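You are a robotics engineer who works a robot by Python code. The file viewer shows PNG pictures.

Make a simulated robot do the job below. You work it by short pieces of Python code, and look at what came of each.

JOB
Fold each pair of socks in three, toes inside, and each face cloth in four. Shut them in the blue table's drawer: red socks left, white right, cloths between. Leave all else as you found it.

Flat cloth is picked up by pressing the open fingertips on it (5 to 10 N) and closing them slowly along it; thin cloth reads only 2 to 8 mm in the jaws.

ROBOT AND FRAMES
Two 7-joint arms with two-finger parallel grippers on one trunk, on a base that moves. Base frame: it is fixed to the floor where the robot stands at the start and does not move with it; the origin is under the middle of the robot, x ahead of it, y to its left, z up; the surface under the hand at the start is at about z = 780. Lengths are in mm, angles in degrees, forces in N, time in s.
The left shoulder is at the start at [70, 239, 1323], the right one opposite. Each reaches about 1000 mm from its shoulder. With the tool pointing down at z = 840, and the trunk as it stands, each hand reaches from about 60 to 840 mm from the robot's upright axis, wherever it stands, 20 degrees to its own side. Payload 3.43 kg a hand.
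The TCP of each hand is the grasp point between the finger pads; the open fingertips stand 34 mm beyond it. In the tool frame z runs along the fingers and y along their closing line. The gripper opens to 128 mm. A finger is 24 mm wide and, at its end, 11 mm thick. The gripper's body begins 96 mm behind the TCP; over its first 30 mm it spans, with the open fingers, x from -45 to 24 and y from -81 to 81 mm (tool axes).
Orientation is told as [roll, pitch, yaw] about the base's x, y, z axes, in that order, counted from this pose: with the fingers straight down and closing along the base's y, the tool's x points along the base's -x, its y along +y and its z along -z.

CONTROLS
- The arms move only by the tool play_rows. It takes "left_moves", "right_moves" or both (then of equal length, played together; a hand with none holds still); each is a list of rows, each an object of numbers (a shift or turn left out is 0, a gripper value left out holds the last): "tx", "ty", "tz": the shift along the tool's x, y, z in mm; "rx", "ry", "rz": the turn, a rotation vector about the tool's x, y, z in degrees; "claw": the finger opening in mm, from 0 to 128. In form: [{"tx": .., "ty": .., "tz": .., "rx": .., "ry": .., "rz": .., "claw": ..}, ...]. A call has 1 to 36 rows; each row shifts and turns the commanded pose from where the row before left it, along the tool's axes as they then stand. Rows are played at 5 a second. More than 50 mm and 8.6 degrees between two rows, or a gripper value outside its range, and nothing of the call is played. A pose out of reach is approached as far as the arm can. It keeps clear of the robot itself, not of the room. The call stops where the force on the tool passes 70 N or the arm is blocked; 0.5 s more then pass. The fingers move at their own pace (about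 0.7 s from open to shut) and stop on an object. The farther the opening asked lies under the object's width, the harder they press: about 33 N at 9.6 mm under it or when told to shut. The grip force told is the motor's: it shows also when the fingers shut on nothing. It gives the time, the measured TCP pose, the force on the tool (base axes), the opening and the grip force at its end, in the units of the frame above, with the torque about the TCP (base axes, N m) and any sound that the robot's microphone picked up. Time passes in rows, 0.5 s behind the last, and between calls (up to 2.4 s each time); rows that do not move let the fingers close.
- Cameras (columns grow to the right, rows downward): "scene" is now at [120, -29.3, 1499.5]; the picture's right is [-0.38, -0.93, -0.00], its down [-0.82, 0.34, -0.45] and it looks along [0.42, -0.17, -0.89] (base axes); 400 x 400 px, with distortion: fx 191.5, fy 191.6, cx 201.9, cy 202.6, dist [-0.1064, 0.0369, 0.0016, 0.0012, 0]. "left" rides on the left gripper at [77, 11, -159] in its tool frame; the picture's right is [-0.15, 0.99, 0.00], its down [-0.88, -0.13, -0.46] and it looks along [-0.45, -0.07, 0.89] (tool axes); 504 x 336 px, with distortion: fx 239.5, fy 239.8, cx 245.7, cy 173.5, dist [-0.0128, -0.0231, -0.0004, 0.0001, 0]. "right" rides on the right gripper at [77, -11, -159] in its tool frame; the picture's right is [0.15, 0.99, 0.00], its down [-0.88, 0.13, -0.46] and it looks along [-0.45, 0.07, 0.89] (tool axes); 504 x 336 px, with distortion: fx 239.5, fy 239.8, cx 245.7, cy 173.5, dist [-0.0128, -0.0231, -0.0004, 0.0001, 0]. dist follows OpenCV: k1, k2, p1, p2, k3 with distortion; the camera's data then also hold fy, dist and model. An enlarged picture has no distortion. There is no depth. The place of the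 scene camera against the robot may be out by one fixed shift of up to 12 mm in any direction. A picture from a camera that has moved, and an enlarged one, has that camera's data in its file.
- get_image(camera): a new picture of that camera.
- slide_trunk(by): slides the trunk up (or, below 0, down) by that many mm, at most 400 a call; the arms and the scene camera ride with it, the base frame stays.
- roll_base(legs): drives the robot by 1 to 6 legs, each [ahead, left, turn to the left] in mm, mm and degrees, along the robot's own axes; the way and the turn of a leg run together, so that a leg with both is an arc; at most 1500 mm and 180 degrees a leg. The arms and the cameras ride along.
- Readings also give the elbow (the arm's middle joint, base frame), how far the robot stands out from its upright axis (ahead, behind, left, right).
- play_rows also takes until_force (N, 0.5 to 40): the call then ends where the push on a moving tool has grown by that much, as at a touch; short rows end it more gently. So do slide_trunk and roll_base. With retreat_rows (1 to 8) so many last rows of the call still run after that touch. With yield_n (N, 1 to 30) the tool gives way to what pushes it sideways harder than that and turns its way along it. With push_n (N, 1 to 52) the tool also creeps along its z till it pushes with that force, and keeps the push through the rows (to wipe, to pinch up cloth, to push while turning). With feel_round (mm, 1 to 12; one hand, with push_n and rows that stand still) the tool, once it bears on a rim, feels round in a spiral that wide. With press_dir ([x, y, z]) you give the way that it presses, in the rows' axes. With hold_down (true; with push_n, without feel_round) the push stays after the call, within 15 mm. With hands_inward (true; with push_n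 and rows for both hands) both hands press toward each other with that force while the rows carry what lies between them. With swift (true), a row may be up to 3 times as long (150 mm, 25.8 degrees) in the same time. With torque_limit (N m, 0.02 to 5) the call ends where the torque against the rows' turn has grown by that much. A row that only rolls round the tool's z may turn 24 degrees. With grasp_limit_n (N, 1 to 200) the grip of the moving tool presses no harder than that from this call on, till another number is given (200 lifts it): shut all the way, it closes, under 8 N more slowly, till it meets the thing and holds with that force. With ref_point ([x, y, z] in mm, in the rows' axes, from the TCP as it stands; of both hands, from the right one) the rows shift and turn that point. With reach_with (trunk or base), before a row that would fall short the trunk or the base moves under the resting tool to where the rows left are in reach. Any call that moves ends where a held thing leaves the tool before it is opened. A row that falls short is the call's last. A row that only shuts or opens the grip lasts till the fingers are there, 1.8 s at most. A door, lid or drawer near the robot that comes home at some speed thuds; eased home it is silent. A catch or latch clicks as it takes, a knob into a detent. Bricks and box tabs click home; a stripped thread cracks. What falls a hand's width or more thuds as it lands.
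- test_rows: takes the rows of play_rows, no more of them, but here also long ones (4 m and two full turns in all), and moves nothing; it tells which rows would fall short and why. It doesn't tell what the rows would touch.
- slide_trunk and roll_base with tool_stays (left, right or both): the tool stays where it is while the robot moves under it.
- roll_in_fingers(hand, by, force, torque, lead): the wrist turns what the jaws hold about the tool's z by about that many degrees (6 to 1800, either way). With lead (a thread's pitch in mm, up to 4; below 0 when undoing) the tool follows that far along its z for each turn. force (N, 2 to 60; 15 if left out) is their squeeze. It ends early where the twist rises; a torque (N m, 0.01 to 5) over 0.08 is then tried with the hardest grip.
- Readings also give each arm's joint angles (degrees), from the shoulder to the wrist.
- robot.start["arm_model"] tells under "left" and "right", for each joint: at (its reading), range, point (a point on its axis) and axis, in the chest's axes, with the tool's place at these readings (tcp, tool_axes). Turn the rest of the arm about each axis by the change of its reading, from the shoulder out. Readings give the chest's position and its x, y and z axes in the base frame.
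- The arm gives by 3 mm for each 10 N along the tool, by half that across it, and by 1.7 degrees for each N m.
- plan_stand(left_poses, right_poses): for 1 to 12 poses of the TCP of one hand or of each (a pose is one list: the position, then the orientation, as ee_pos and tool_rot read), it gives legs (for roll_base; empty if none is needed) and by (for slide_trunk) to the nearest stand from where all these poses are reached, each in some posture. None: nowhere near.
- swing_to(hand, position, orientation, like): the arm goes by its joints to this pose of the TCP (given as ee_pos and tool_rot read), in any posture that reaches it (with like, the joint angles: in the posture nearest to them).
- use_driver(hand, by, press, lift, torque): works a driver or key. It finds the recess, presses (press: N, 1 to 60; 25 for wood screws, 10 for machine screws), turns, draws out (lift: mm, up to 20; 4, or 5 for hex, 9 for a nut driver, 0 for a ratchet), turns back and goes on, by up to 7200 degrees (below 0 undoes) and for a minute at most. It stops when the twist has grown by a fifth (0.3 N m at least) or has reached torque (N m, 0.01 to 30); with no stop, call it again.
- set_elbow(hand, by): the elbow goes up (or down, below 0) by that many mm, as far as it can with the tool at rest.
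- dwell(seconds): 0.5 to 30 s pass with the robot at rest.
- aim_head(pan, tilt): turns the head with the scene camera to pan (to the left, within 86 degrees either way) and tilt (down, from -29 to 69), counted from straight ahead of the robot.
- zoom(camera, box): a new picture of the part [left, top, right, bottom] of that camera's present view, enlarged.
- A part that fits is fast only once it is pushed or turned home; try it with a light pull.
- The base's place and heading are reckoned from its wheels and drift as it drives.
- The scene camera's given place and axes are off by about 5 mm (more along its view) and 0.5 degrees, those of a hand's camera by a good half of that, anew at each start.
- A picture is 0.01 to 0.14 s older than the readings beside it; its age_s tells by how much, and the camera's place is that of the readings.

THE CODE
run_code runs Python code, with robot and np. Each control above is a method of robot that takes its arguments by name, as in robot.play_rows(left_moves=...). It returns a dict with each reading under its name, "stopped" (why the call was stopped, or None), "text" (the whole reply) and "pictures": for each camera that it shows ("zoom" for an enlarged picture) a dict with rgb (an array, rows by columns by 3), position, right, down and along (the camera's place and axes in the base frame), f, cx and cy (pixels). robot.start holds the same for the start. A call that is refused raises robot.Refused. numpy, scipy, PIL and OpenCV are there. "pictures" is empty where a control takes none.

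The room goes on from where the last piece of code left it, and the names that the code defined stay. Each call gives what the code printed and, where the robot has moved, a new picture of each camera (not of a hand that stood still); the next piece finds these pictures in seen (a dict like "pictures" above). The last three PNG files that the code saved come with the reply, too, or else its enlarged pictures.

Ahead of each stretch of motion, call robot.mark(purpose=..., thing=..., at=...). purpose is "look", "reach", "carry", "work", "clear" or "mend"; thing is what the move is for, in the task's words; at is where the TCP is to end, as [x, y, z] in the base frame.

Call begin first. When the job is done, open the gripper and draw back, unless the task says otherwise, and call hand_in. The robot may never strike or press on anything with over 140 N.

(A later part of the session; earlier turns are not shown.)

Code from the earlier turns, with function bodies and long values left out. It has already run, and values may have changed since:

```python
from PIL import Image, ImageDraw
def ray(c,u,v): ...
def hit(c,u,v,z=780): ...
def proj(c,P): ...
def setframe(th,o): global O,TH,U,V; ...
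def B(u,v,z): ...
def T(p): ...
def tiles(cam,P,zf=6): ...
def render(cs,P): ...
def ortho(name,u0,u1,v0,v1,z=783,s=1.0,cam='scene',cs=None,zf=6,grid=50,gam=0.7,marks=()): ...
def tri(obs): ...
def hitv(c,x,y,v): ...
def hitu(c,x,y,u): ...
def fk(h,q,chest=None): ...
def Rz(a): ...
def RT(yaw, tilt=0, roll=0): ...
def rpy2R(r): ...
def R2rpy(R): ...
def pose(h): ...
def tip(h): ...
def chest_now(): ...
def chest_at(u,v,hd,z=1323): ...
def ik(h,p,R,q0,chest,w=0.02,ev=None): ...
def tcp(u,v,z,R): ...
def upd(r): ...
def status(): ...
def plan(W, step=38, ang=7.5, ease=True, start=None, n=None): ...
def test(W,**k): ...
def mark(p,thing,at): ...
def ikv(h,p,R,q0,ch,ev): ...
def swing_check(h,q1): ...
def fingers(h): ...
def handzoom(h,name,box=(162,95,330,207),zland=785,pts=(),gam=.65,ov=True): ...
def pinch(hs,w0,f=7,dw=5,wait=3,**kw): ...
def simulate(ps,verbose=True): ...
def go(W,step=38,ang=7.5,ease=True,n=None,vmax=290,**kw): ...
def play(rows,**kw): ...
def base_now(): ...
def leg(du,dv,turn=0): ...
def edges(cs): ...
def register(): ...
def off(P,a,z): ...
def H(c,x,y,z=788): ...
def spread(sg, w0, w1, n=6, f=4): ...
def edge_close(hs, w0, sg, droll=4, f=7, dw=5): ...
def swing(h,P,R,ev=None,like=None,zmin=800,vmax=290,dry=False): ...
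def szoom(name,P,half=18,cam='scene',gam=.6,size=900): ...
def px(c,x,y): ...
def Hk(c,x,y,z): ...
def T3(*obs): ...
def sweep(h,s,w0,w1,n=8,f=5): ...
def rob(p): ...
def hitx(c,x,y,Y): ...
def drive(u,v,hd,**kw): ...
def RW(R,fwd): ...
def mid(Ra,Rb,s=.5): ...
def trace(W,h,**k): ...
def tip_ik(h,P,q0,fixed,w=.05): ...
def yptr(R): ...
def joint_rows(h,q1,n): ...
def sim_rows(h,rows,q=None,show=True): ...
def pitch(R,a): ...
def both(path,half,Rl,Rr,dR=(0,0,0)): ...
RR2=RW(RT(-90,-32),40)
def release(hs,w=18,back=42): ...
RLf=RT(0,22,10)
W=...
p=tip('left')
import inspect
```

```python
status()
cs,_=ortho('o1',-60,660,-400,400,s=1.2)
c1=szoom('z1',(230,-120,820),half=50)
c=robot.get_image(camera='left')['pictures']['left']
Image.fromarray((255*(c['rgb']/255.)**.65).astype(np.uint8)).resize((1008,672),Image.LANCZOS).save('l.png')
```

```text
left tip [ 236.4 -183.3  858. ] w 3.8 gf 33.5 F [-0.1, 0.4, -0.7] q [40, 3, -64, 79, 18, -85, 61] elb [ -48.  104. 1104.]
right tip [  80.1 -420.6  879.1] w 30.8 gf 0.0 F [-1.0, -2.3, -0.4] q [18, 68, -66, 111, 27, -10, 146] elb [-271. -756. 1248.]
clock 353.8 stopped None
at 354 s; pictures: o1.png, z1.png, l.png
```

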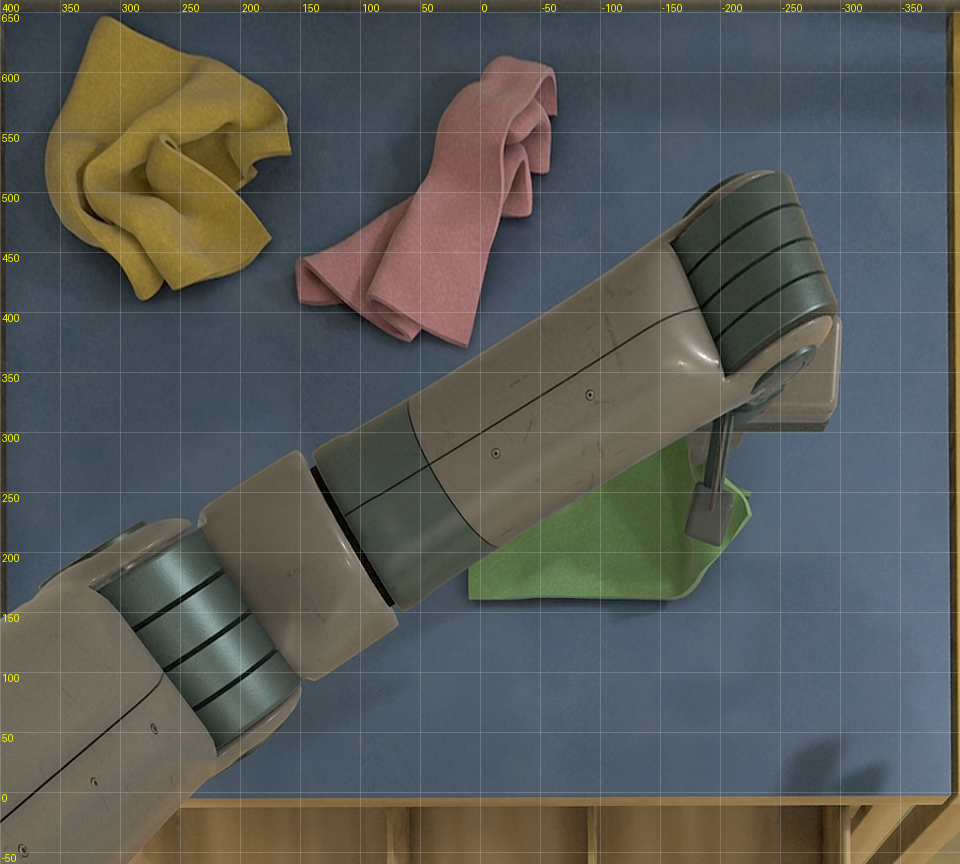

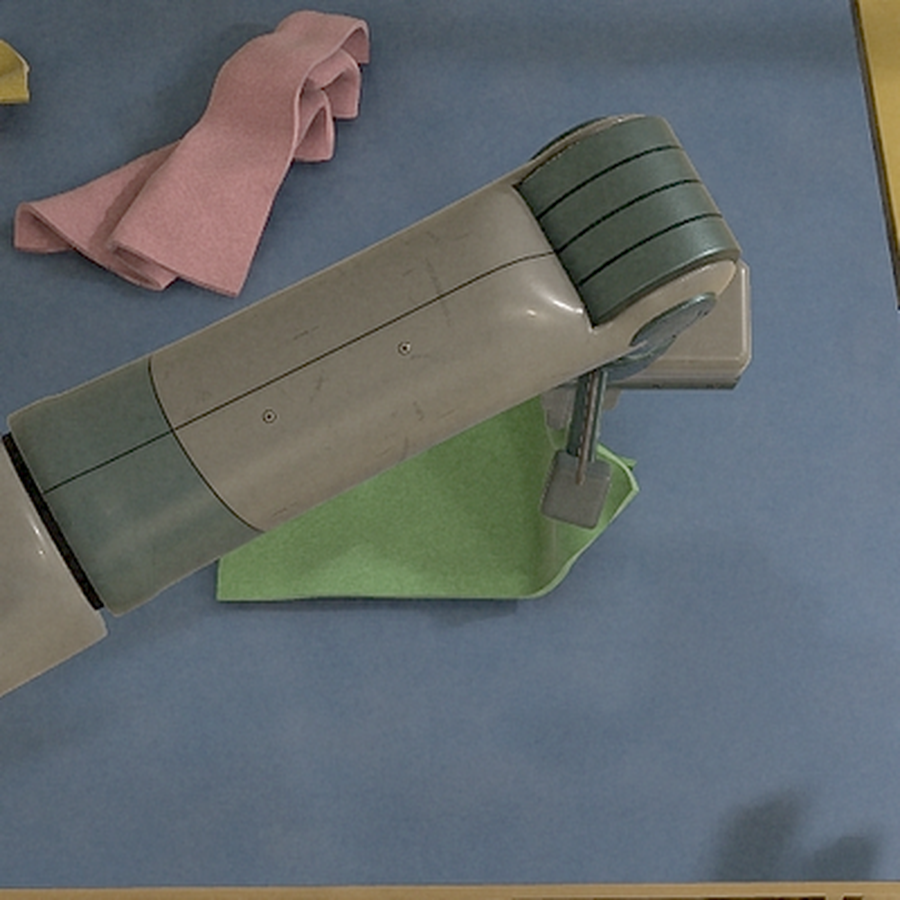

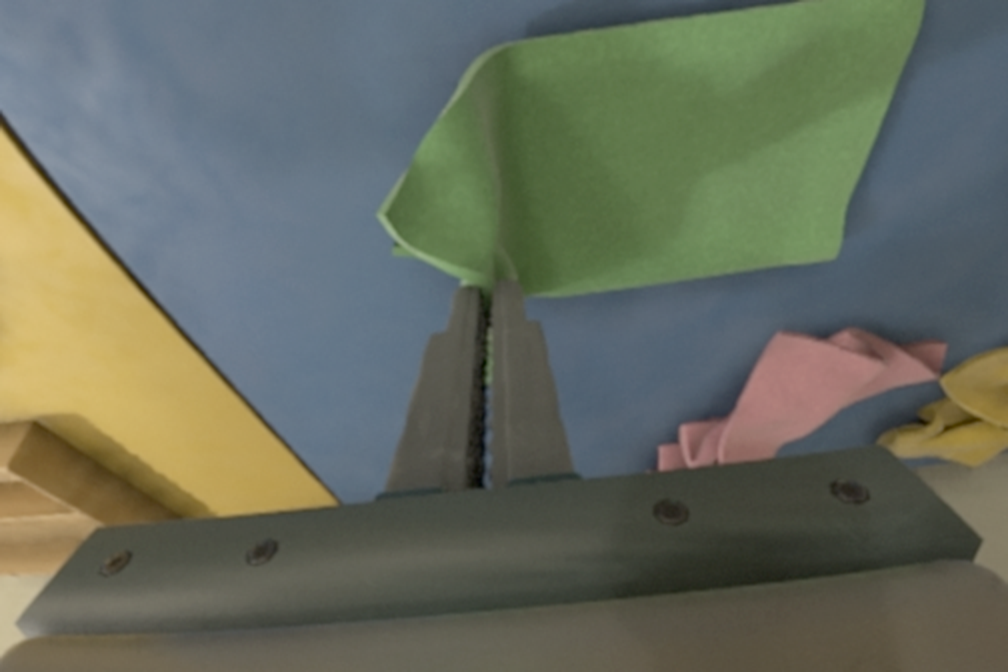

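```python
W={'left':[((235,-140,877),RT(0,22,-8)),((234,-90,872),RT(0,22,-20)),((234,-45,842),RT(0,22,-32)),((234,-18,812),RT(0,22,-40))]}
trace(W,'left');test(W)
```

```text
1 [ 40   7 -62  84  21 -83  59] 0.0 [ -51.  135. 1102.]
2 [ 38  14 -59  90  26 -78  55] 0.0 [ -65.  187. 1098.]
3 [ 35  20 -56  92  34 -70  50] 0.0 [ -84.  233. 1097.]
4 [ 33  25 -53  91  43 -61  42] 0.0 [-104.  270. 1098.]
5 [ 30  29 -50  86  55 -52  29] 0.0 [-122.  294. 1098.]
6 [ 29  30 -48  80  68 -47  13] 0.0 [-133.  300. 1094.]
7 [ 28  29 -46  75  75 -46   4] 0.0 [-138.  298. 1091.]
rows 7
 sim left err 0.0 elbow v max 300 min z 1091 end [-138.  298. 1091.] q [28, 29, -46, 75, 75, -46, 4]
every row is in reach
at 354 s; pictures: scene
```

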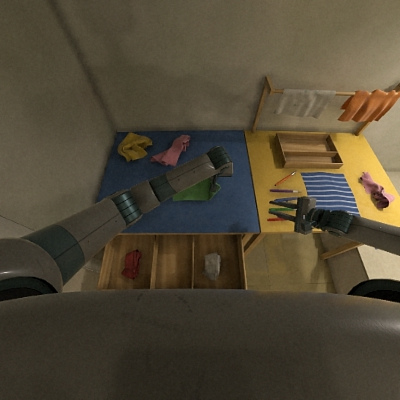

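```python
W={'left':[((235,-140,877),RT(0,22,-6)),((234,-90,872),RT(0,22,-16)),((234,-45,842),RT(0,22,-25)),((234,-18,812),RT(0,22,-32))]}
trace(W,'left')
mark('work','green face cloth',(234,-18,812))
go(W,step=30);status()
cs,_=ortho('o1',100,360,-200,100,s=3,z=792,grid=20)
c=robot.get_image(camera='left')['pictures']['left']
cl=handzoom('left','l',box=(100,0,400,200),ov=False)
c1=szoom('z1',(230,-60,800),half=30)
```

```text
1 [ 40   6 -62  83  20 -84  60] 0.0 [ -50.  129. 1103.]
2 [ 38  12 -60  89  24 -81  57] 0.0 [ -60.  174. 1100.]
3 [ 36  19 -57  92  31 -74  52] 0.0 [ -79.  223. 1098.]
4 [ 34  24 -54  92  38 -65  46] 0.0 [ -98.  261. 1098.]
5 [ 31  28 -52  88  46 -56  37] 0.0 [-115.  287. 1099.]
6 [ 30  30 -51  84  55 -50  27] 0.0 [-126.  299. 1098.]
7 [ 29  30 -51  81  61 -47  21] 0.0 [-130.  302. 1098.]
 sim left err 0.0 elbow v max 302 min z 1098 end [-130.  302. 1098.] q [29, 30, -51, 81, 61, -47, 21]
Traceback (most recent call last):
  File "code117", line 4, in <module>
    go(W,step=30);status()
    ~~^^^^^^^^^^^
  File "code16", line 15, in go
    simulate(ps);raise RuntimeError('guard: '+h)
                 ^^^^^^^^^^^^^^^^^^^^^^^^^^^^^^^
RuntimeError: guard: left
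at 354 s; pictures: none, as the robot has not moved
```

```python
for tl in (5,12,22,32,42):
  for rl in (-32,-45):
    W={'left':[((235,-140,877),RT(0,22+(tl-22)*.3,rl*.2)),((234,-90,872),RT(0,22+(tl-22)*.6,rl*.5)),((234,-45,842),RT(0,22+(tl-22)*.9,rl*.8)),((234,-18,812),RT(0,tl,rl))]}
    rows,ps=plan(W,step=30);print(tl,rl,end=' ');simulate(ps)
print(robot.start['arm_model']['left'])
```

```text
5 -32  sim left err 0.0 elbow v max 253 min z 1098 end [ -93.  253. 1098.] q [33, 23, -42, 69, 66, -68, 18]
5 -45  sim left err 0.0 elbow v max 255 min z 1091 end [-100.  248. 1091.] q [32, 21, -35, 59, 80, -67, 1]
12 -32  sim left err 0.0 elbow v max 274 min z 1095 end [-111.  274. 1095.] q [31, 26, -45, 75, 64, -60, 19]
12 -45  sim left err 0.0 elbow v max 273 min z 1086 end [-119.  266. 1086.] q [29, 24, -37, 65, 81, -60, -2]
22 -32  sim left err 0.0 elbow v max 302 min z 1098 end [-130.  302. 1098.] q [29, 30, -51, 81, 61, -47, 21]
22 -45  sim left err 0.0 elbow v max 298 min z 1085 end [-140.  290. 1085.] q [27, 28, -42, 71, 84, -49, -6]
32 -32  sim left err 0.0 elbow v max 328 min z 1093 end [-137.  328. 1110.] q [30, 34, -60, 85, 53, -32, 28]
32 -45  sim left err 0.0 elbow v max 323 min z 1090 end [-153.  312. 1090.] q [26, 31, -49, 74, 89, -35, -14]
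42 -32  sim left err 0.0 elbow v max 340 min z 1088 end [-143.  340. 1115.] q [30, 37, -68, 86, 33, -20, 44]
42 -45  sim left err 0.0 elbow v max 347 min z 1089 end [-163.  324. 1092.] q [25, 33, -54, 75, 98, -23, -28]
{'at': [34.25, -2.93, -31.04, 85.14, 16.4, -115.44, 34.96], 'range': [[-66.0, 170.0], [-23.0, 147.0], [-147.0, 147.0], [2.0, 144.0], [-164.0, 164.0], [-115.0, 115.0], [-172.0, 172.0]], 'point': [[65.8, 165.7, 0.3], [65.8, 241.8, 0.1], [138.4, 235.0, -105.7], [330.3, 202.5, -336.2], [426.2, 146.6, -317.4], [594.9, 28.3, -217.8], [595.2, 28.1, -272.8]], 'axis': [[0.0, -1.0, 0.0018], [0.8248, 0.001, 0.5654], [-0.5647, 0.0526, 0.8236], [-0.4501, -0.8562, -0.2539], [-0.7372, 0.5166, -0.4355], [-0.574, -0.8188, 0.0003], [-0.0052, 0.004, 1.0]], 'slides': [False, False, False, False, False, False, False], 'tcp': [596.1, 27.4, -453.7], 'tool_axes': [[-1.0, 0.0013, -0.0052], [0.0013, 1.0, -0.004], [0.0052, -0.004, -1.0]]}
at 354 s; pictures: none, as the robot has not moved
```

```python
tl,rl=14,-35
W={'left':[((235,-140,877),RT(0,22+(tl-22)*.3,rl*.2)),((234,-90,872),RT(0,22+(tl-22)*.6,rl*.5)),((234,-45,842),RT(0,22+(tl-22)*.9,rl*.8)),((234,-18,812),RT(0,tl,rl))]}
mark('work','green face cloth',(234,-18,812))
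go(W,step=30);status()
cs,_=ortho('o1',100,360,-200,100,s=3,z=792,grid=20)
cl=handzoom('left','l',box=(100,0,400,200),ov=False)
c1=szoom('z1',(230,-60,800),half=30)
```

```text
['stops so far: 1']
left tip [234.2 -17.6 811. ] w 3.2 gf 32.3 F [1.4, -0.7, 0.6] q [30, 27, -46, 75, 69, -56, 15] elb [-118.  286. 1096.]
right tip [  80.1 -420.7  879.2] w 30.8 gf 0.0 F [-0.5, -2.2, -0.7] q [18, 68, -66, 111, 27, -10, 145] elb [-270. -755. 1249.]
clock 356.0 stopped None
at 356 s; pictures: scene, left, o1.png, l.png, z1.png
```

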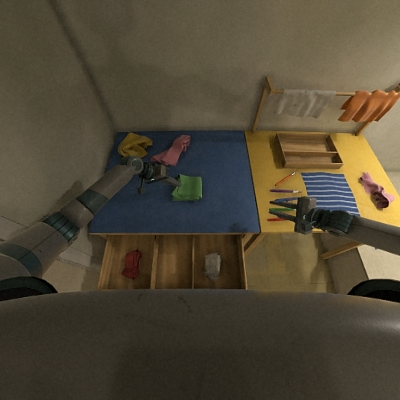

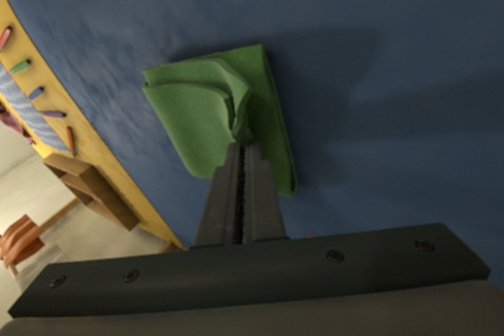

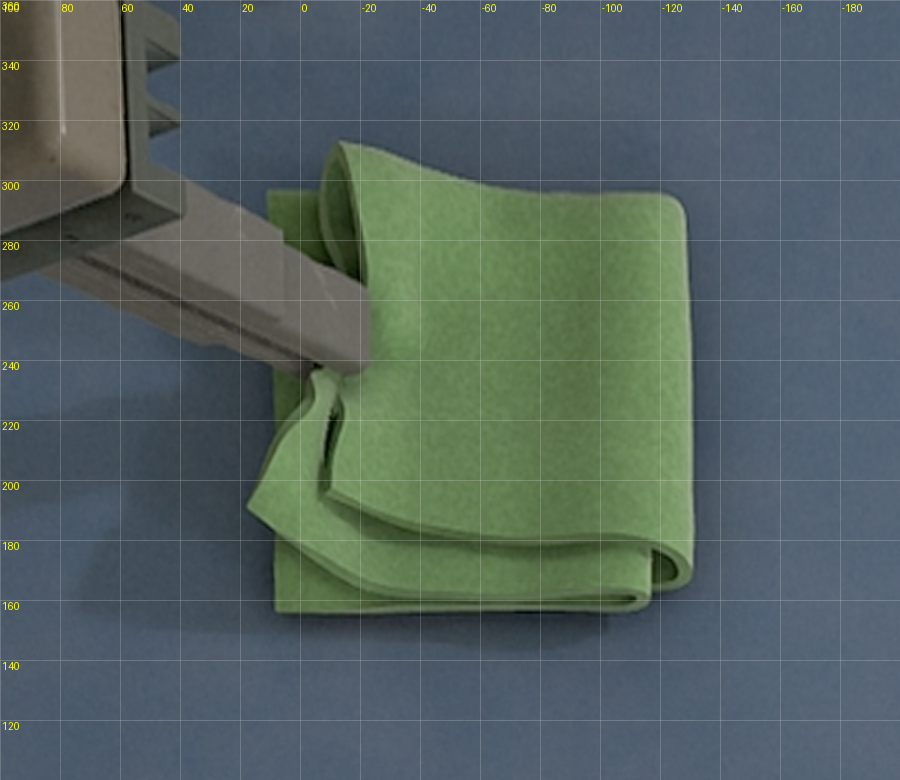

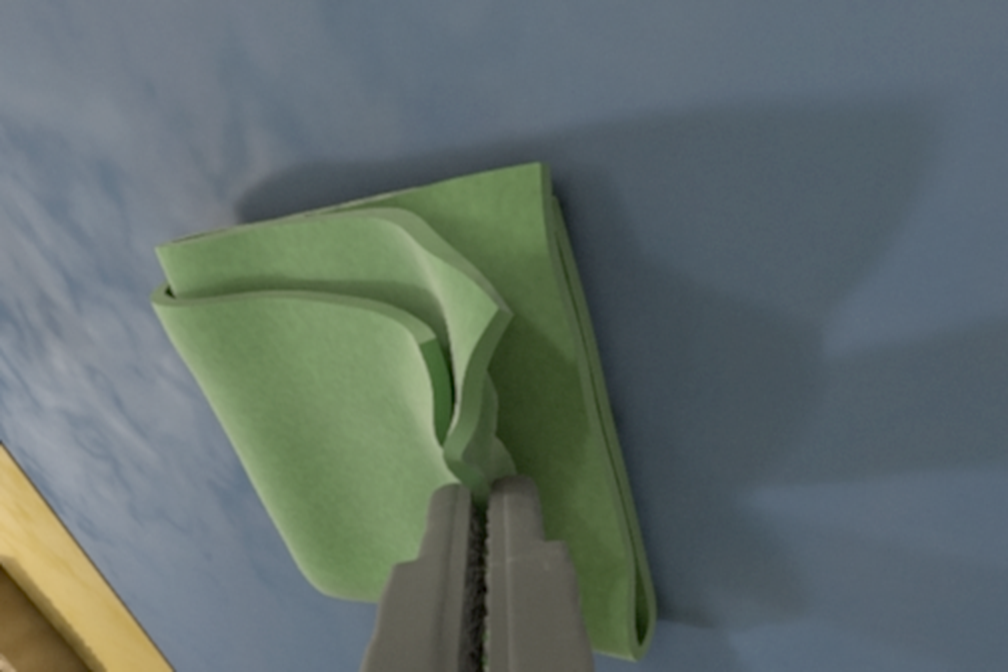

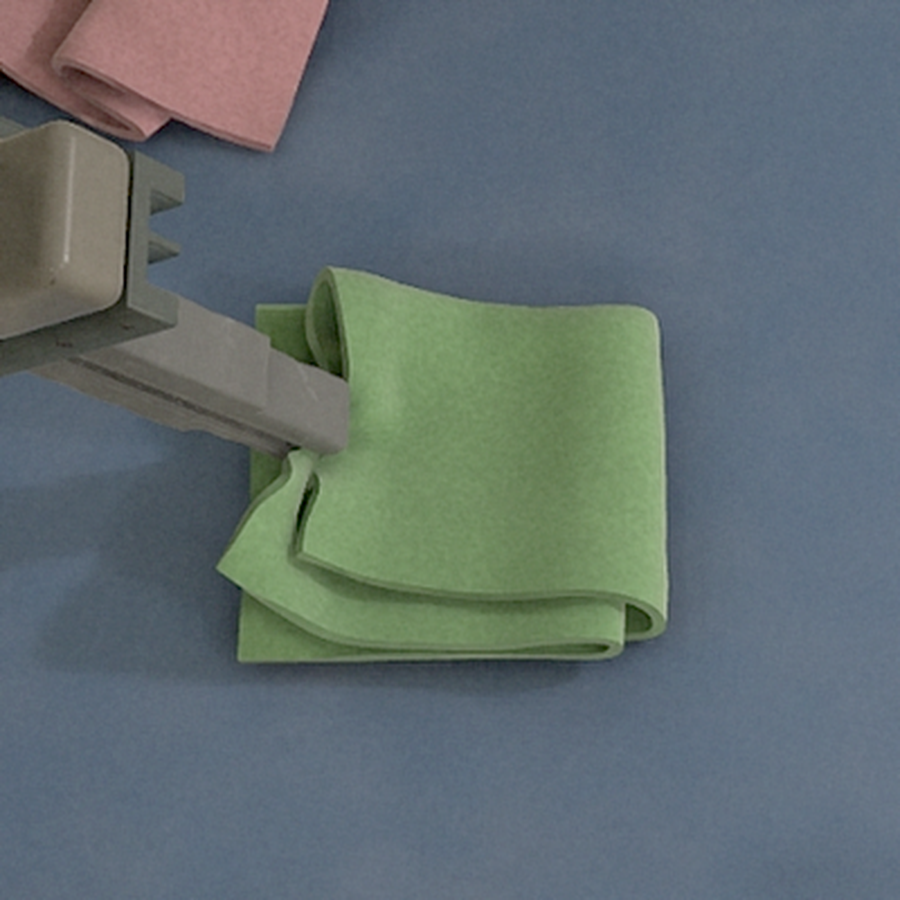

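```python
c1=szoom('z1',(410,80,790),half=20)
c2=szoom('z2',(500,40,790),half=34)
cr=robot.get_image(camera='right')['pictures']['right']
c3=szoom('z3',(400,60,790),half=40,cam='right')
```

```text
at 356 s; pictures: z1.png, z2.png, z3.png
```

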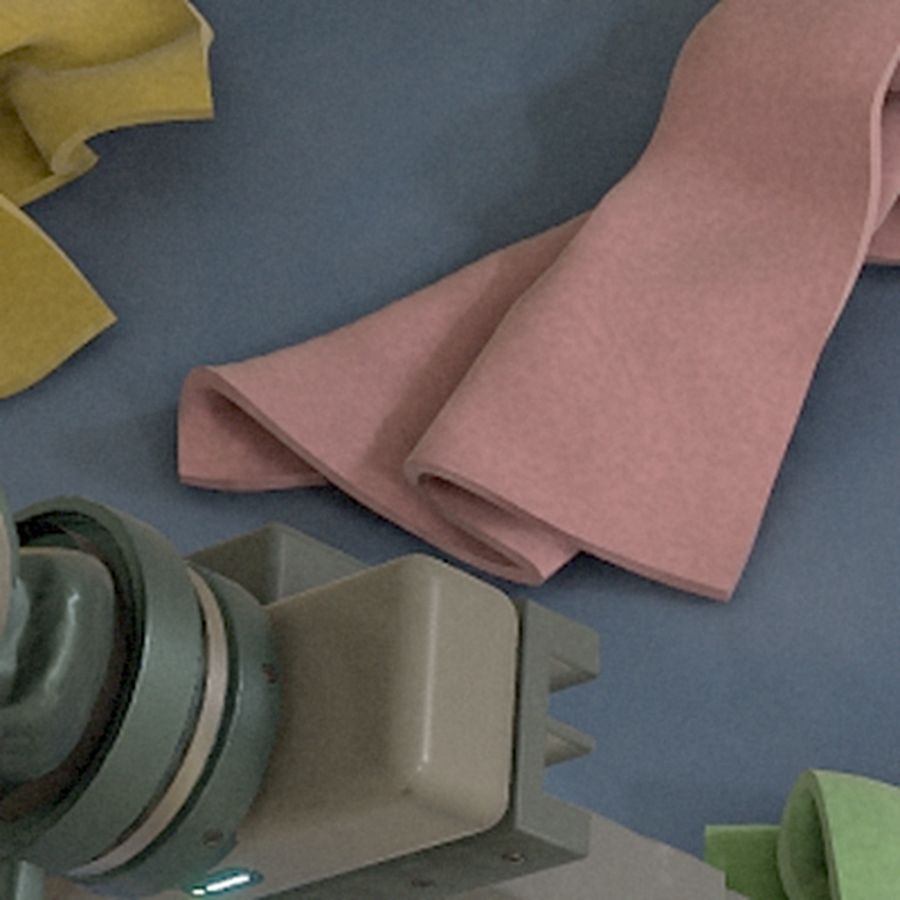

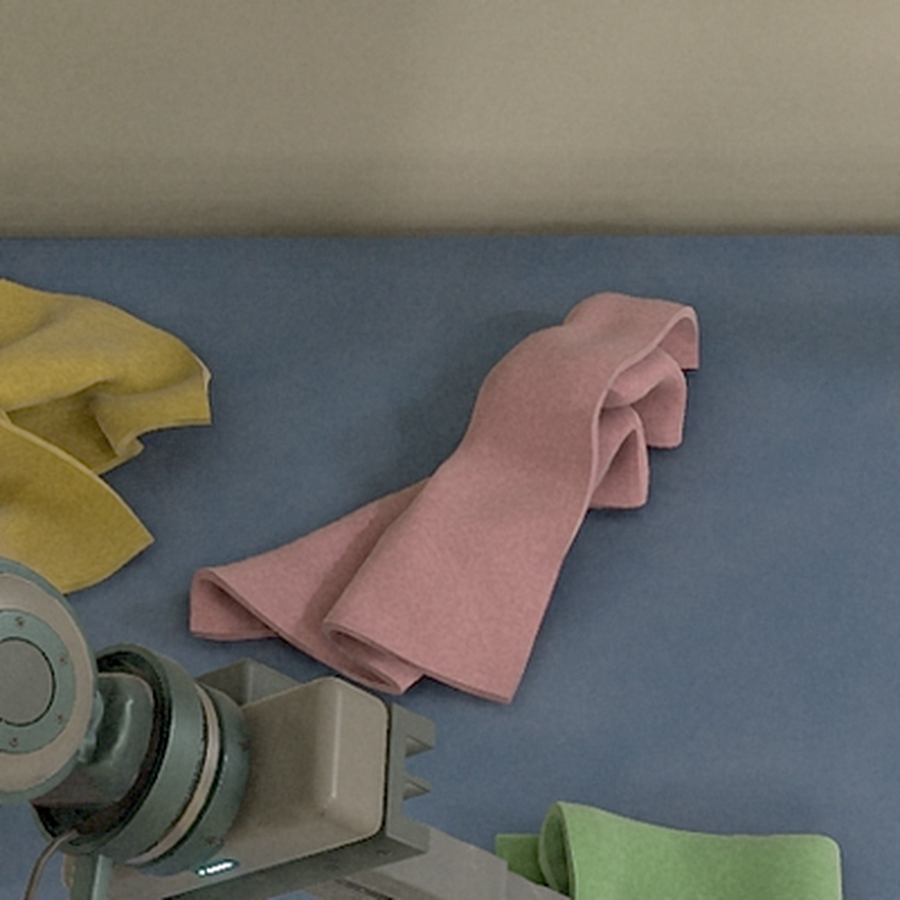

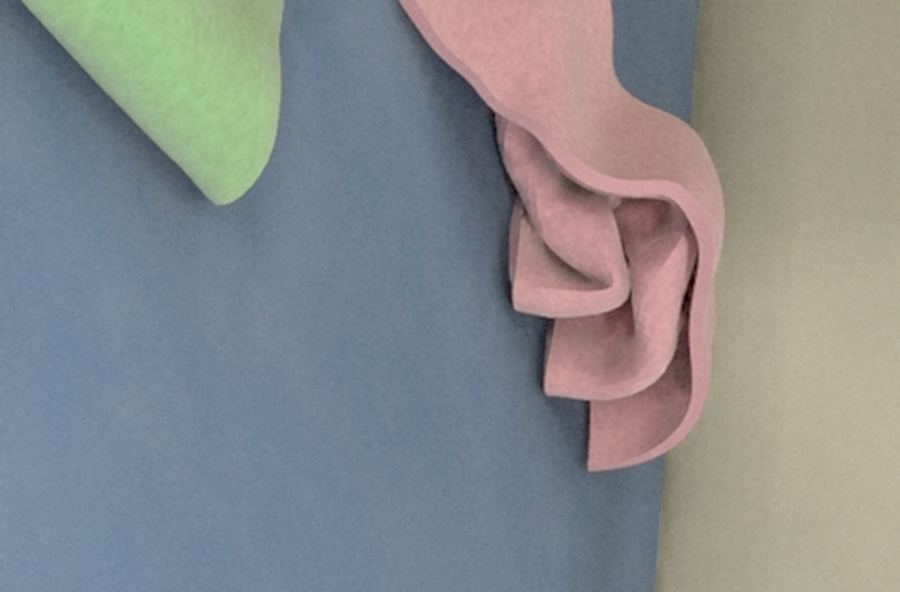

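```python
p0=tip('left');R0_=pose('left')[1];y=T(B(*p0)+R0_[:,1]*10)-p0;y/=10
RP=RT(-12,28,4)
W={'left':[(p0-y*4,None,11),(p0-y*8,None,19),(p0-y*8+[0,14,6],None,19),(p0+[2,45,28],RT(0,14,-28),22),((300,36,872),RT(-6,20,-10),36),((366,26,860),RP,50)]}
trace(W,'left',step=34);
mark('clear','green face cloth',(366,26,860))
go(W,step=34,vmax=297);status()
cs,_=ortho('o1',100,360,-200,100,s=3,z=792,grid=20)
c1=szoom('z1',(230,-60,800),half=24)
c3=szoom('z3',(230,-60,790),half=70,cam='right')
```

```text
1 [ 31  27 -46  75  68 -56  16] 0.0 [-115.  282. 1096.]
2 [ 31  30 -46  78  67 -58  19] 0.0 [-118.  305. 1107.]
3 [ 33  32 -47  83  60 -62  25] 0.0 [-113.  315. 1117.]
4 [ 36  30 -49  84  53 -66  30] 0.0 [ -93.  307. 1127.]
5 [ 41  28 -52  81  46 -68  31] 0.0 [ -67.  287. 1138.]
6 [ 43  25 -55  78  38 -68  32] 0.0 [ -52.  266. 1140.]
7 [ 44  22 -57  73  32 -66  33] 0.0 [ -40.  244. 1141.]
8 [ 45  20 -58  70  28 -64  33] 0.0 [ -34.  230. 1141.]
 sim left err 0.0 elbow v max 315 min z 1096 end [ -34.  230. 1141.] q [45, 20, -58, 70, 28, -64, 33]
Traceback (most recent call last):
  File "code121", line 6, in <module>
    go(W,step=34,vmax=297);status()
    ~~^^^^^^^^^^^^^^^^^^^^
  File "code16", line 15, in go
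    simulate(ps);raise RuntimeError('guard: '+h)
                 ^^^^^^^^^^^^^^^^^^^^^^^^^^^^^^^
RuntimeError: guard: left
at 356 s; pictures: none, as the robot has not moved
```

```python
W={'left':[(p0-y*4,None,11),(p0-y*8,None,19),(p0-y*8+[0,14,7],RT(0,11,-32),19),(p0+[6,32,30],RT(0,9,-22),22),((300,22,868),RT(-6,18,-6),36),((366,24,860),RP,50)]}
trace(W,'left',step=34);
mark('clear','green face cloth',(366,24,860))
go(W,step=34,vmax=297);status()
cs,_=ortho('o1',100,360,-200,100,s=3,z=792,grid=20)
c1=szoom('z1',(230,-60,800),half=24)
c3=szoom('z3',(230,-60,790),half=70,cam='right')
```

```text
1 [ 31  27 -46  75  68 -56  16] 0.0 [-115.  282. 1096.]
2 [ 33  28 -48  77  65 -62  23] 0.0 [-103.  290. 1109.]
3 [ 36  28 -50  79  60 -67  29] 0.0 [ -90.  293. 1121.]
4 [ 38  28 -52  81  54 -70  33] 0.0 [ -79.  290. 1128.]
5 [ 41  27 -54  81  48 -72  35] 0.0 [ -63.  280. 1136.]
6 [ 44  25 -56  79  42 -72  35] 0.0 [ -47.  264. 1144.]
7 [ 45  23 -58  76  36 -69  35] 0.0 [ -40.  252. 1145.]
8 [ 45  21 -59  73  32 -66  35] 0.0 [ -34.  239. 1146.]
9 [ 46  20 -60  70  29 -64  35] 0.0 [ -30.  231. 1146.]
['stops so far: 1']
left tip [365.9  23.1 860.4] w 50.2 gf 0.0 F [0.4, 0.3, -0.5] q [46, 21, -60, 72, 30, -64, 35] elb [ -32.  237. 1146.]
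right tip [  80.1 -420.7  879.2] w 30.8 gf 0.0 F [-0.6, -2.6, -0.6] q [18, 68, -66, 111, 27, -10, 146] elb [-271. -756. 1249.]
clock 358.3 stopped None
at 358 s; pictures: scene, left, o1.png, z1.png, z3.png
```

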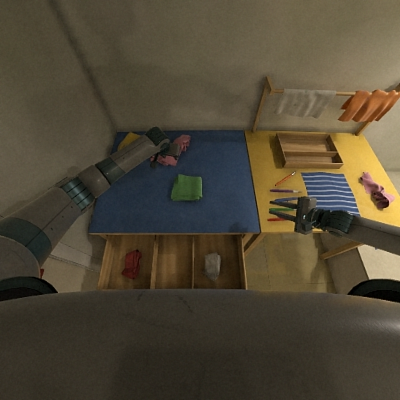

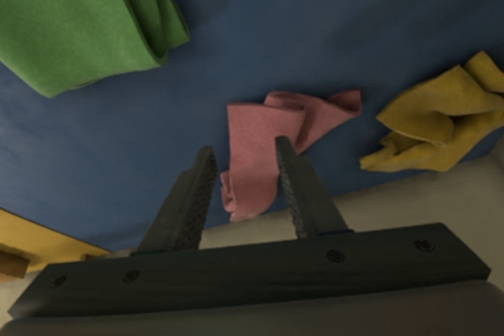

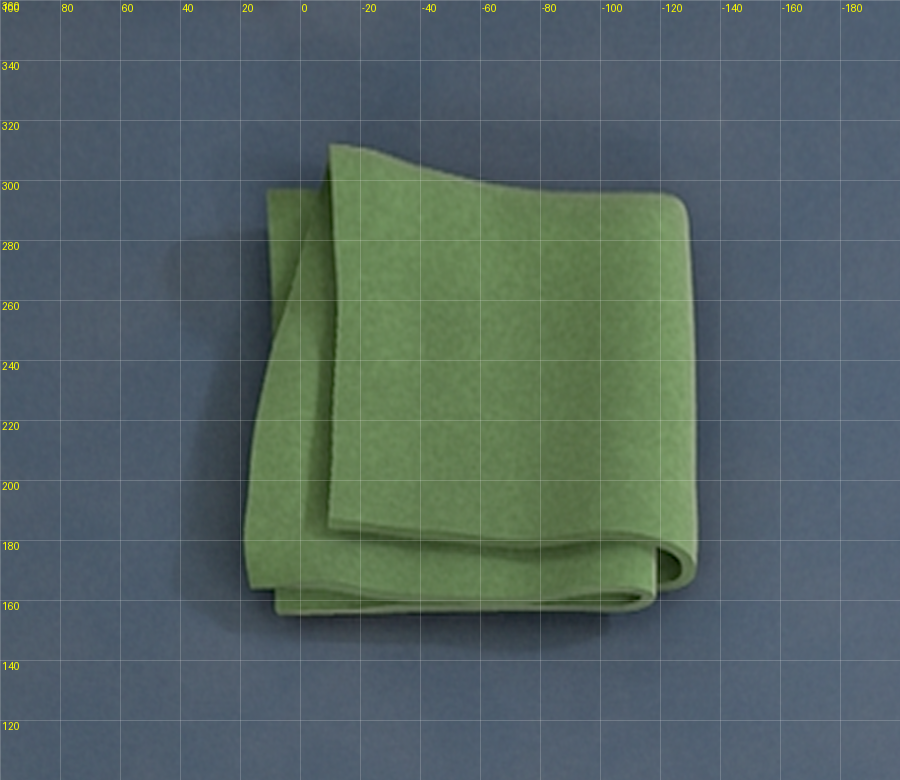

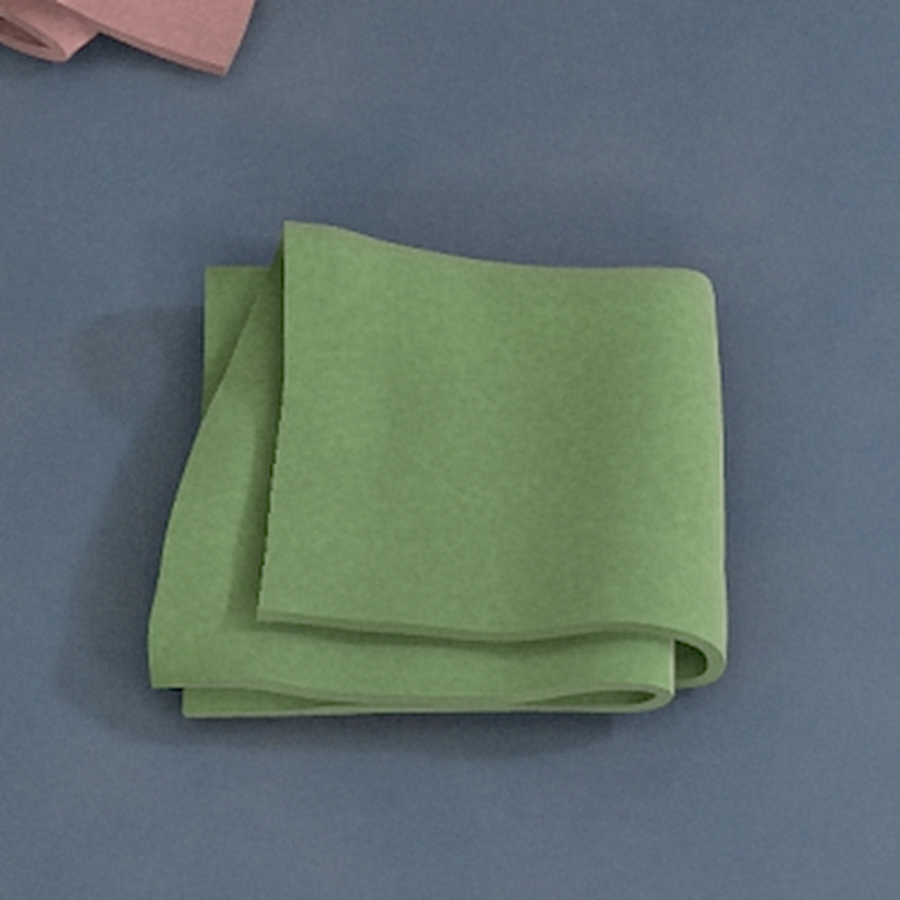

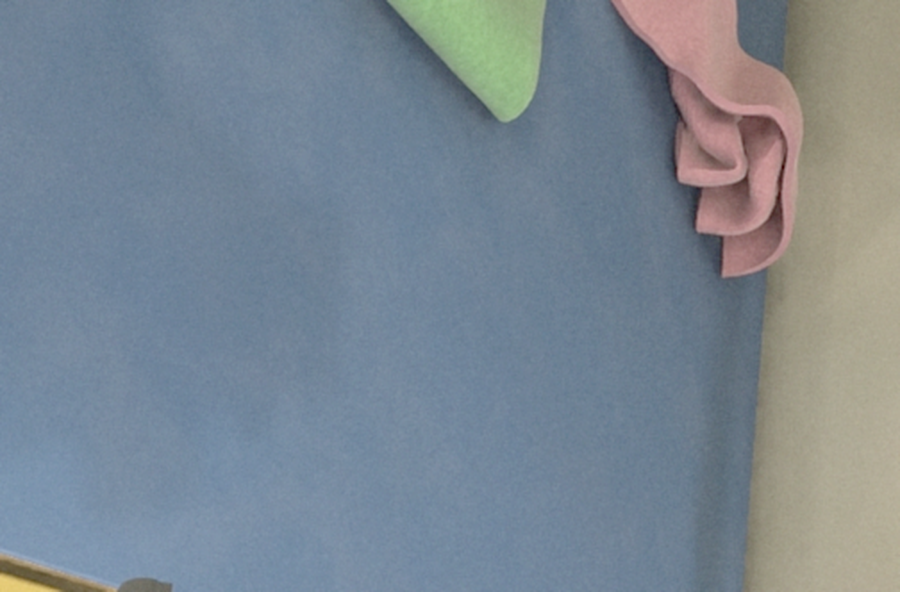

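```python
RG=RT(0,0,12)
W={'right':[((170,-260,900),mid(pose('right')[1],RG,.6),45),((229,-130,850),RG,56)]}
trace(W,'right');test(W)
swing('right',(229,-130,850),RG,dry=True)
```

```text
1 [ 28  68 -75 111  33 -11 140] 0.0 [-244. -753. 1257.]
2 [ 40  66 -86 111  42 -14 130] 0.0 [-208. -747. 1268.]
3 [ 49  63 -93 110  50 -18 121] 0.0 [-173. -736. 1275.]
4 [ 56  60 -98 109  56 -22 113] 0.0 [-140. -721. 1279.]
5 [  60   55 -101  107   62  -26  106] 0.0 [-107. -702. 1283.]
6 [  64   51 -103  105   66  -30   99] 0.0 [ -75. -679. 1287.]
7 [  67   46 -104  102   70  -34   94] 0.0 [ -44. -652. 1290.]
8 [  70   40 -106   98   74  -38   88] 0.0 [ -16. -621. 1293.]
9 [  71   34 -106   93   77  -42   81] 0.0 [  10. -585. 1293.]
10 [  72   28 -107   87   80  -45   75] 0.0 [  32. -543. 1290.]
11 [  72   21 -107   80   83  -49   68] 0.0 [  48. -496. 1283.]
12 [  71   16 -108   73   85  -51   61] 0.0 [  57. -455. 1275.]
13 [  71   13 -108   69   86  -53   58] 0.0 [  59. -433. 1271.]
rows 13
 sim right err 0.0 elbow v max -433 min z 1257 end [  59. -433. 1271.] q [71, 13, -108, 69, 86, -53, 58]
every row is in reach
swing [ 57.  14. -81.  69.  67. -69.  53.] 0.0 elbow [  20. -439. 1195.] min z 791.0 max elbow v -439.0
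[[  77. -419.  882. -271. -755. 1249.  -70. -562. 1057.]
 [ 113. -403.  848. -240. -730. 1213.  -30. -531. 1037.]
 [ 145. -378.  821. -204. -700. 1185.   11. -494. 1024.]
 [ 172. -345.  801. -164. -665. 1165.   54. -452. 1020.]
 [ 194. -306.  791. -124. -626. 1154.   96. -405. 1023.]
 [ 211. -262.  791.  -83. -583. 1151.  136. -354. 1034.]
 [ 222. -217.  802.  -44. -538. 1158.  173. -300. 1054.]
 [ 228. -173.  821.  -10. -489. 1173.  204. -244. 1081.]
 [ 229. -130.  850.   20. -439. 1195.  229. -186. 1114.]]
at 358 s; pictures: scene
```

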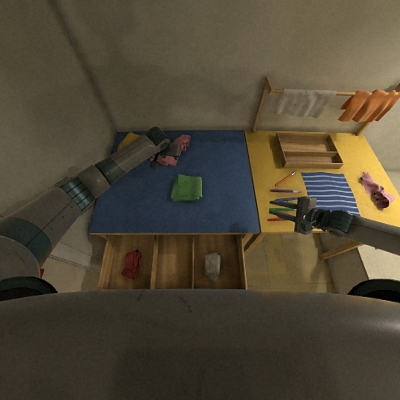

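```python
W={'right':[((170,-265,895),mid(pose('right')[1],RG,.62),45),((229,-126,835),RG,56)]}
mark('reach','green face cloth',(229,-119,788))
go(W);status()
c=handzoom('right','r',box=(130,70,382,238),zland=788)
print(H(c,500,300,800))
```

```text
['stops so far: 1']
left tip [366.1  24.6 859.9] w 50.2 gf 0.1 F [0.8, 0.5, -0.4] q [45, 21, -60, 72, 29, -64, 36] elb [ -33.  237. 1147.]
right tip [ 229.2 -125.6  835.5] w 55.6 gf 0.0 F [0.4, -0.9, -0.7] q [71, 12, -111, 68, 87, -50, 59] elb [  60. -426. 1272.]
clock 362.1 stopped None
[ 236.7 -106.5  800. ]
at 362 s; pictures: scene, right, r.png
```

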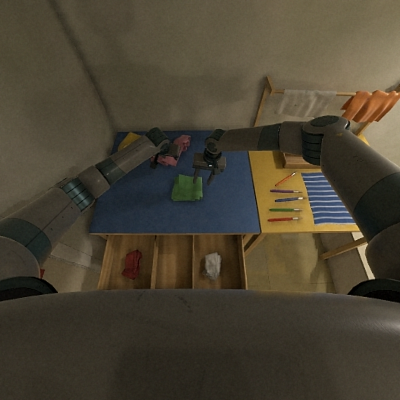

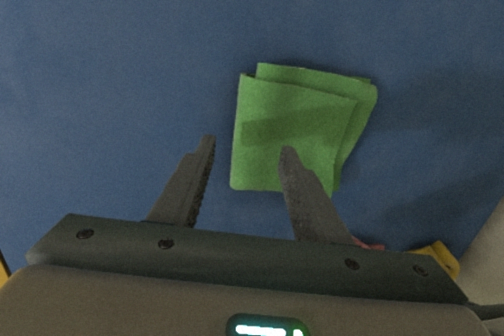

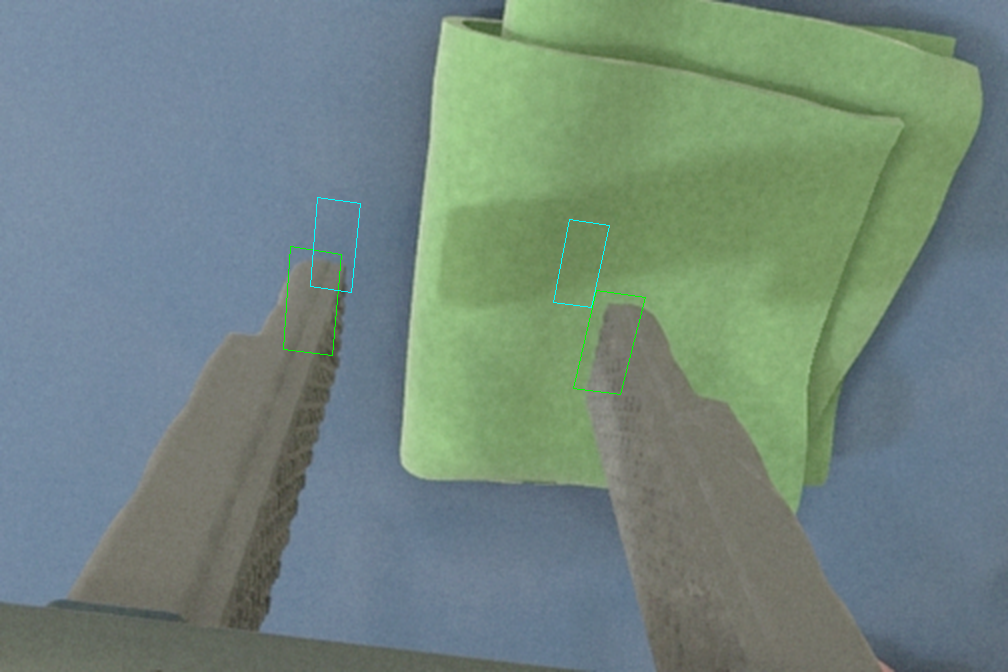

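```python
print(H(c,422,240,792),H(c,443,20,795),H(c,404,460,792),H(c,505,20,790))
go({'right':[((229,-119,789),RG,56)]});status()
play({'right':[{},{},{}]},push_n=6);status()
c=handzoom('right','r0',box=(130,70,382,238),zland=0)
edge_close(['right'],56,{'right':-1},droll=12,f=6);status()
c=handzoom('right','r',box=(130,70,382,238),ov=False)
c1=szoom('z1',(230,-70,800),half=24)
```

```text
[ 224.6 -127.7  792. ] [ 171.2 -130.1  795. ] [ 291.2 -124.6  792. ] [ 169.8 -114.1  790. ]
['stops so far: 1']
left tip [366.   24.6 860. ] w 50.2 gf 0.1 F [0.3, 0.7, -0.3] q [46, 21, -60, 72, 29, -64, 36] elb [ -33.  237. 1146.]
right tip [ 229.1 -119.4  790. ] w 55.6 gf 0.0 F [-0.2, -0.7, 1.1] q [67, 8, -112, 60, 88, -48, 54] elb [  51. -399. 1242.]
clock 363.2 stopped None
['stops so far: 1']
left tip [365.9  24.4 860.2] w 50.2 gf 0.1 F [0.2, 0.4, -0.3] q [46, 21, -60, 72, 29, -64, 36] elb [ -33.  237. 1146.]
right tip [ 229.3 -119.   788.3] w 55.6 gf 0.1 F [-1.5, -1.5, 4.4] q [66, 8, -112, 59, 88, -48, 53] elb [  50. -397. 1240.]
clock 364.1 stopped None
['stops so far: 1']
left tip [366.   24.4 860. ] w 50.2 gf 0.1 F [-0.1, 0.5, -0.4] q [46, 21, -60, 72, 29, -64, 36] elb [ -33.  237. 1146.]
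right tip [229.1 -93.5 791.3] w 9.2 gf 32.8 F [-0.3, -3.4, 4.0] q [62, 11, -104, 59, 94, -42, 42] elb [  35. -420. 1215.]
clock 367.3 stopped None
at 367 s; pictures: scene, right, r0.png, r.png, z1.png
```

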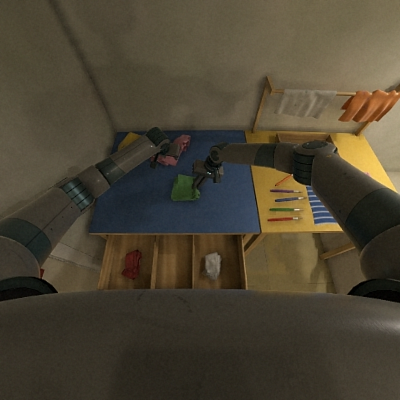

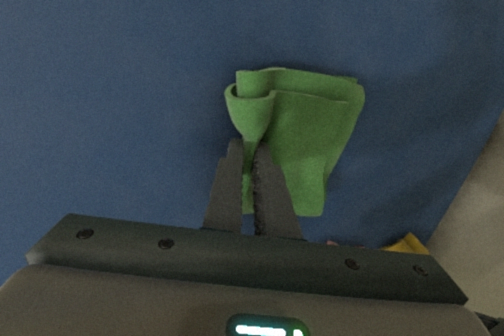

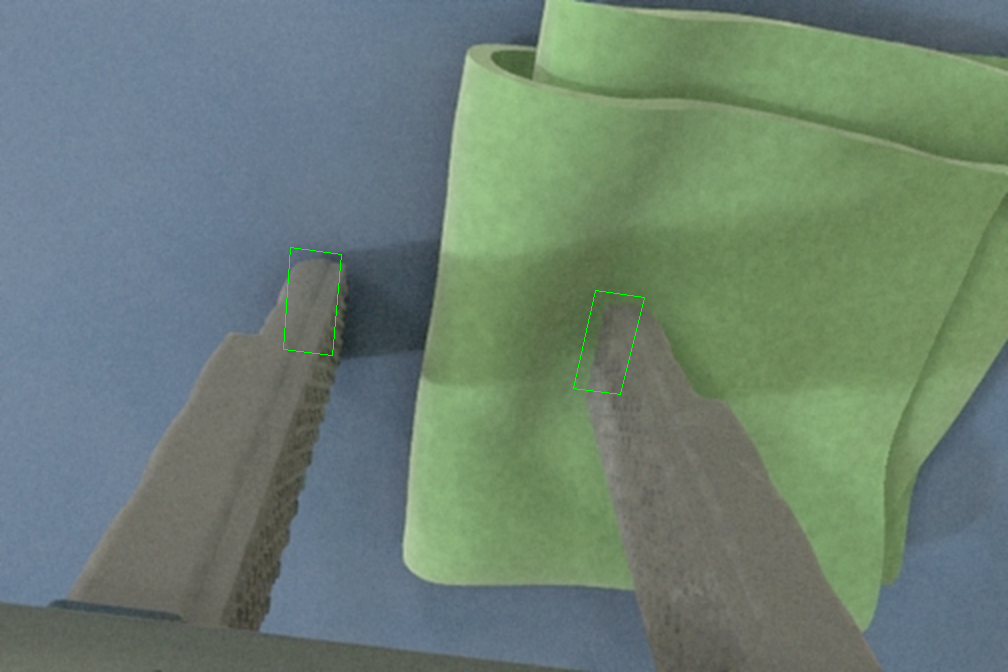

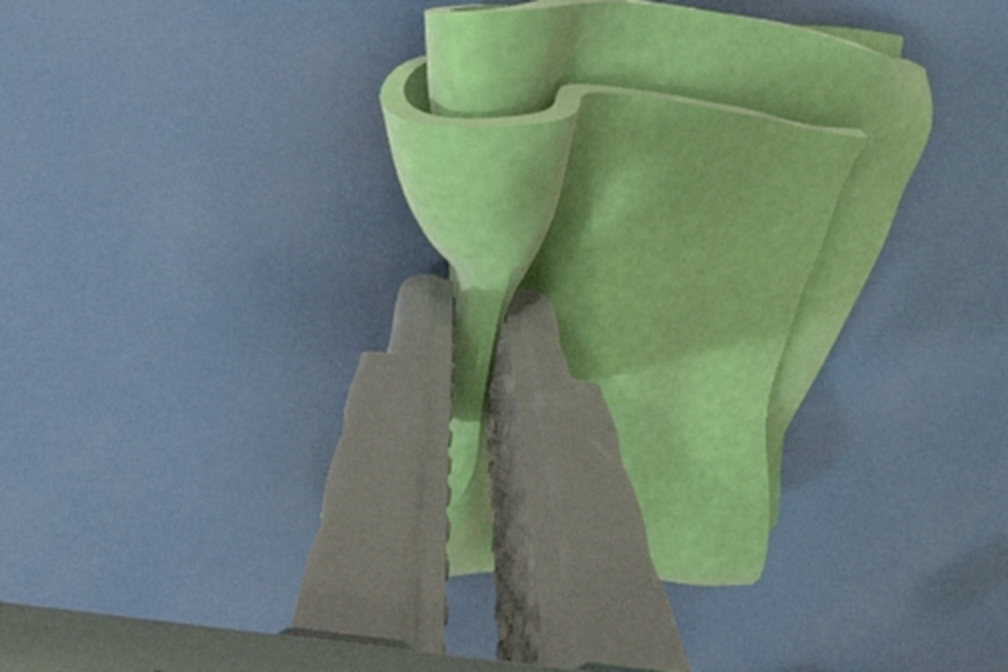

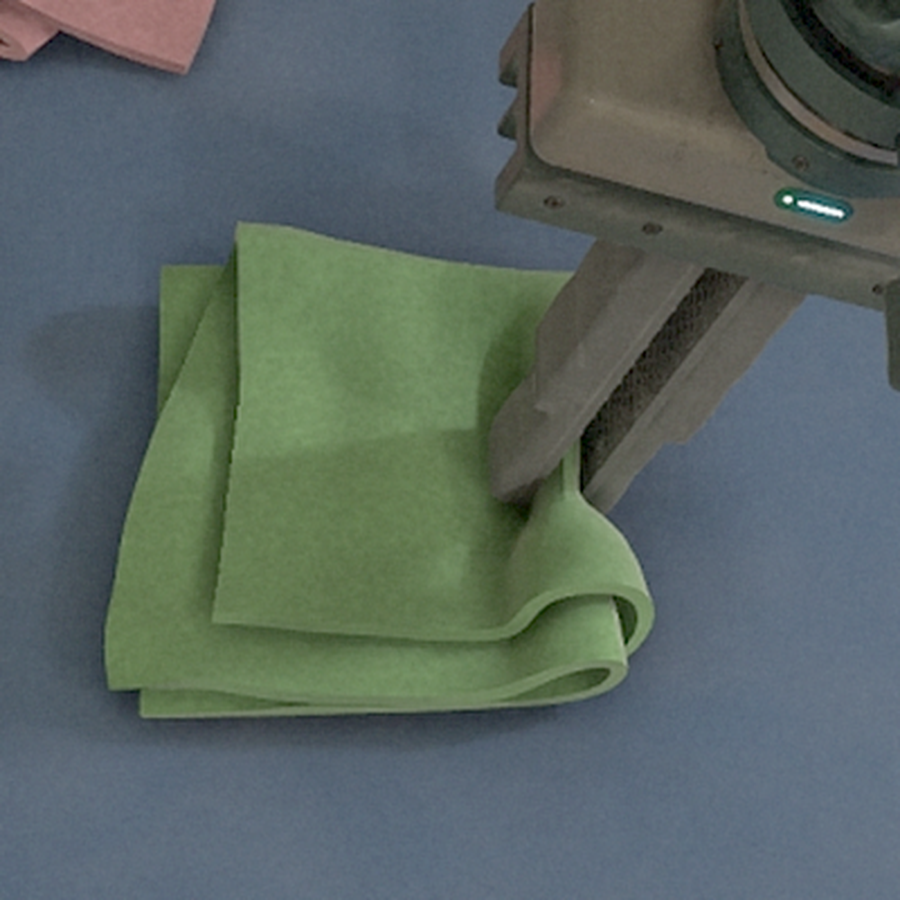

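```python
W={'right':[((222,-72,850),RT(-4,0,22)),((175,-48,915),RT(-25,0,18)),((40,-12,925),RT(-70,0,16)),((-48,0,895),RT(-90,0,16)),((-55,0,815),RT(-90,0,16))]}
trace(W,'right')
mark('carry','green face cloth',(-148,0,676))
go(W,step=34);status()
c=handzoom('right','r',box=(100,50,430,270),ov=False)
c1=szoom('z1',(-60,0,740),half=36)
cl=robot.get_image(camera='left')['pictures']['left']
```

```text
1 [  64   11 -105   62   92  -43   48] 0.0 [  44. -421. 1230.]
2 [  68   12 -106   69   88  -44   60] 0.0 [  55. -426. 1255.]
3 [  71   13 -108   77   81  -45   77] 0.0 [  62. -431. 1276.]
4 [  73   13 -107   84   73  -48   95] 0.0 [  67. -434. 1291.]
5 [  74   13 -107   90   67  -53  110] 0.0 [  69. -431. 1295.]
6 [  73   12 -106   94   61  -57  123] 0.0 [  67. -427. 1288.]
7 [  72   11 -105   98   56  -62  135] 0.0 [  65. -420. 1279.]
8 [  70   10 -104  101   52  -67  146] 0.0 [  62. -411. 1268.]
9 [  68    9 -103  103   49  -72  157] 0.0 [  58. -399. 1256.]
10 [  66    7 -103  106   47  -78  167] 0.0 [  54. -385. 1243.]
11 [ 59   5 -97 108  42 -88 172] 0.0 [  30. -375. 1198.]
12 [  47    3  -87  110   32 -101  172] 0.0 [ -23. -359. 1128.]
13 [  35    0  -82  111   20 -110  172] 0.0 [ -88. -335. 1073.]
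14 [  26   -2  -78  109   10 -113  172] 0.0 [-142. -318. 1042.]
15 [  25   -1  -79  107    9 -109  172] 0.0 [-153. -324. 1035.]
16 [  23   -1  -80  103    7 -104  172] 0.0 [-164. -330. 1030.]
17 [  22    0  -81  100    6 -101  172] 0.0 [-169. -333. 1028.]
['stops so far: 1']
left tip [366.1  25.1 859.7] w 50.2 gf 0.0 F [0.0, 0.1, -0.1] q [46, 21, -60, 72, 30, -64, 36] elb [ -32.  236. 1146.]
right tip [-55.2   0.8 813.1] w 8.8 gf 33.1 F [-0.9, 0.1, -0.2] q [13, -3, -71, 100, -4, -101, 160] elb [-231. -318. 1009.]
clock 371.6 stopped None
at 373 s; pictures: scene, right, r.png, z1.png
```

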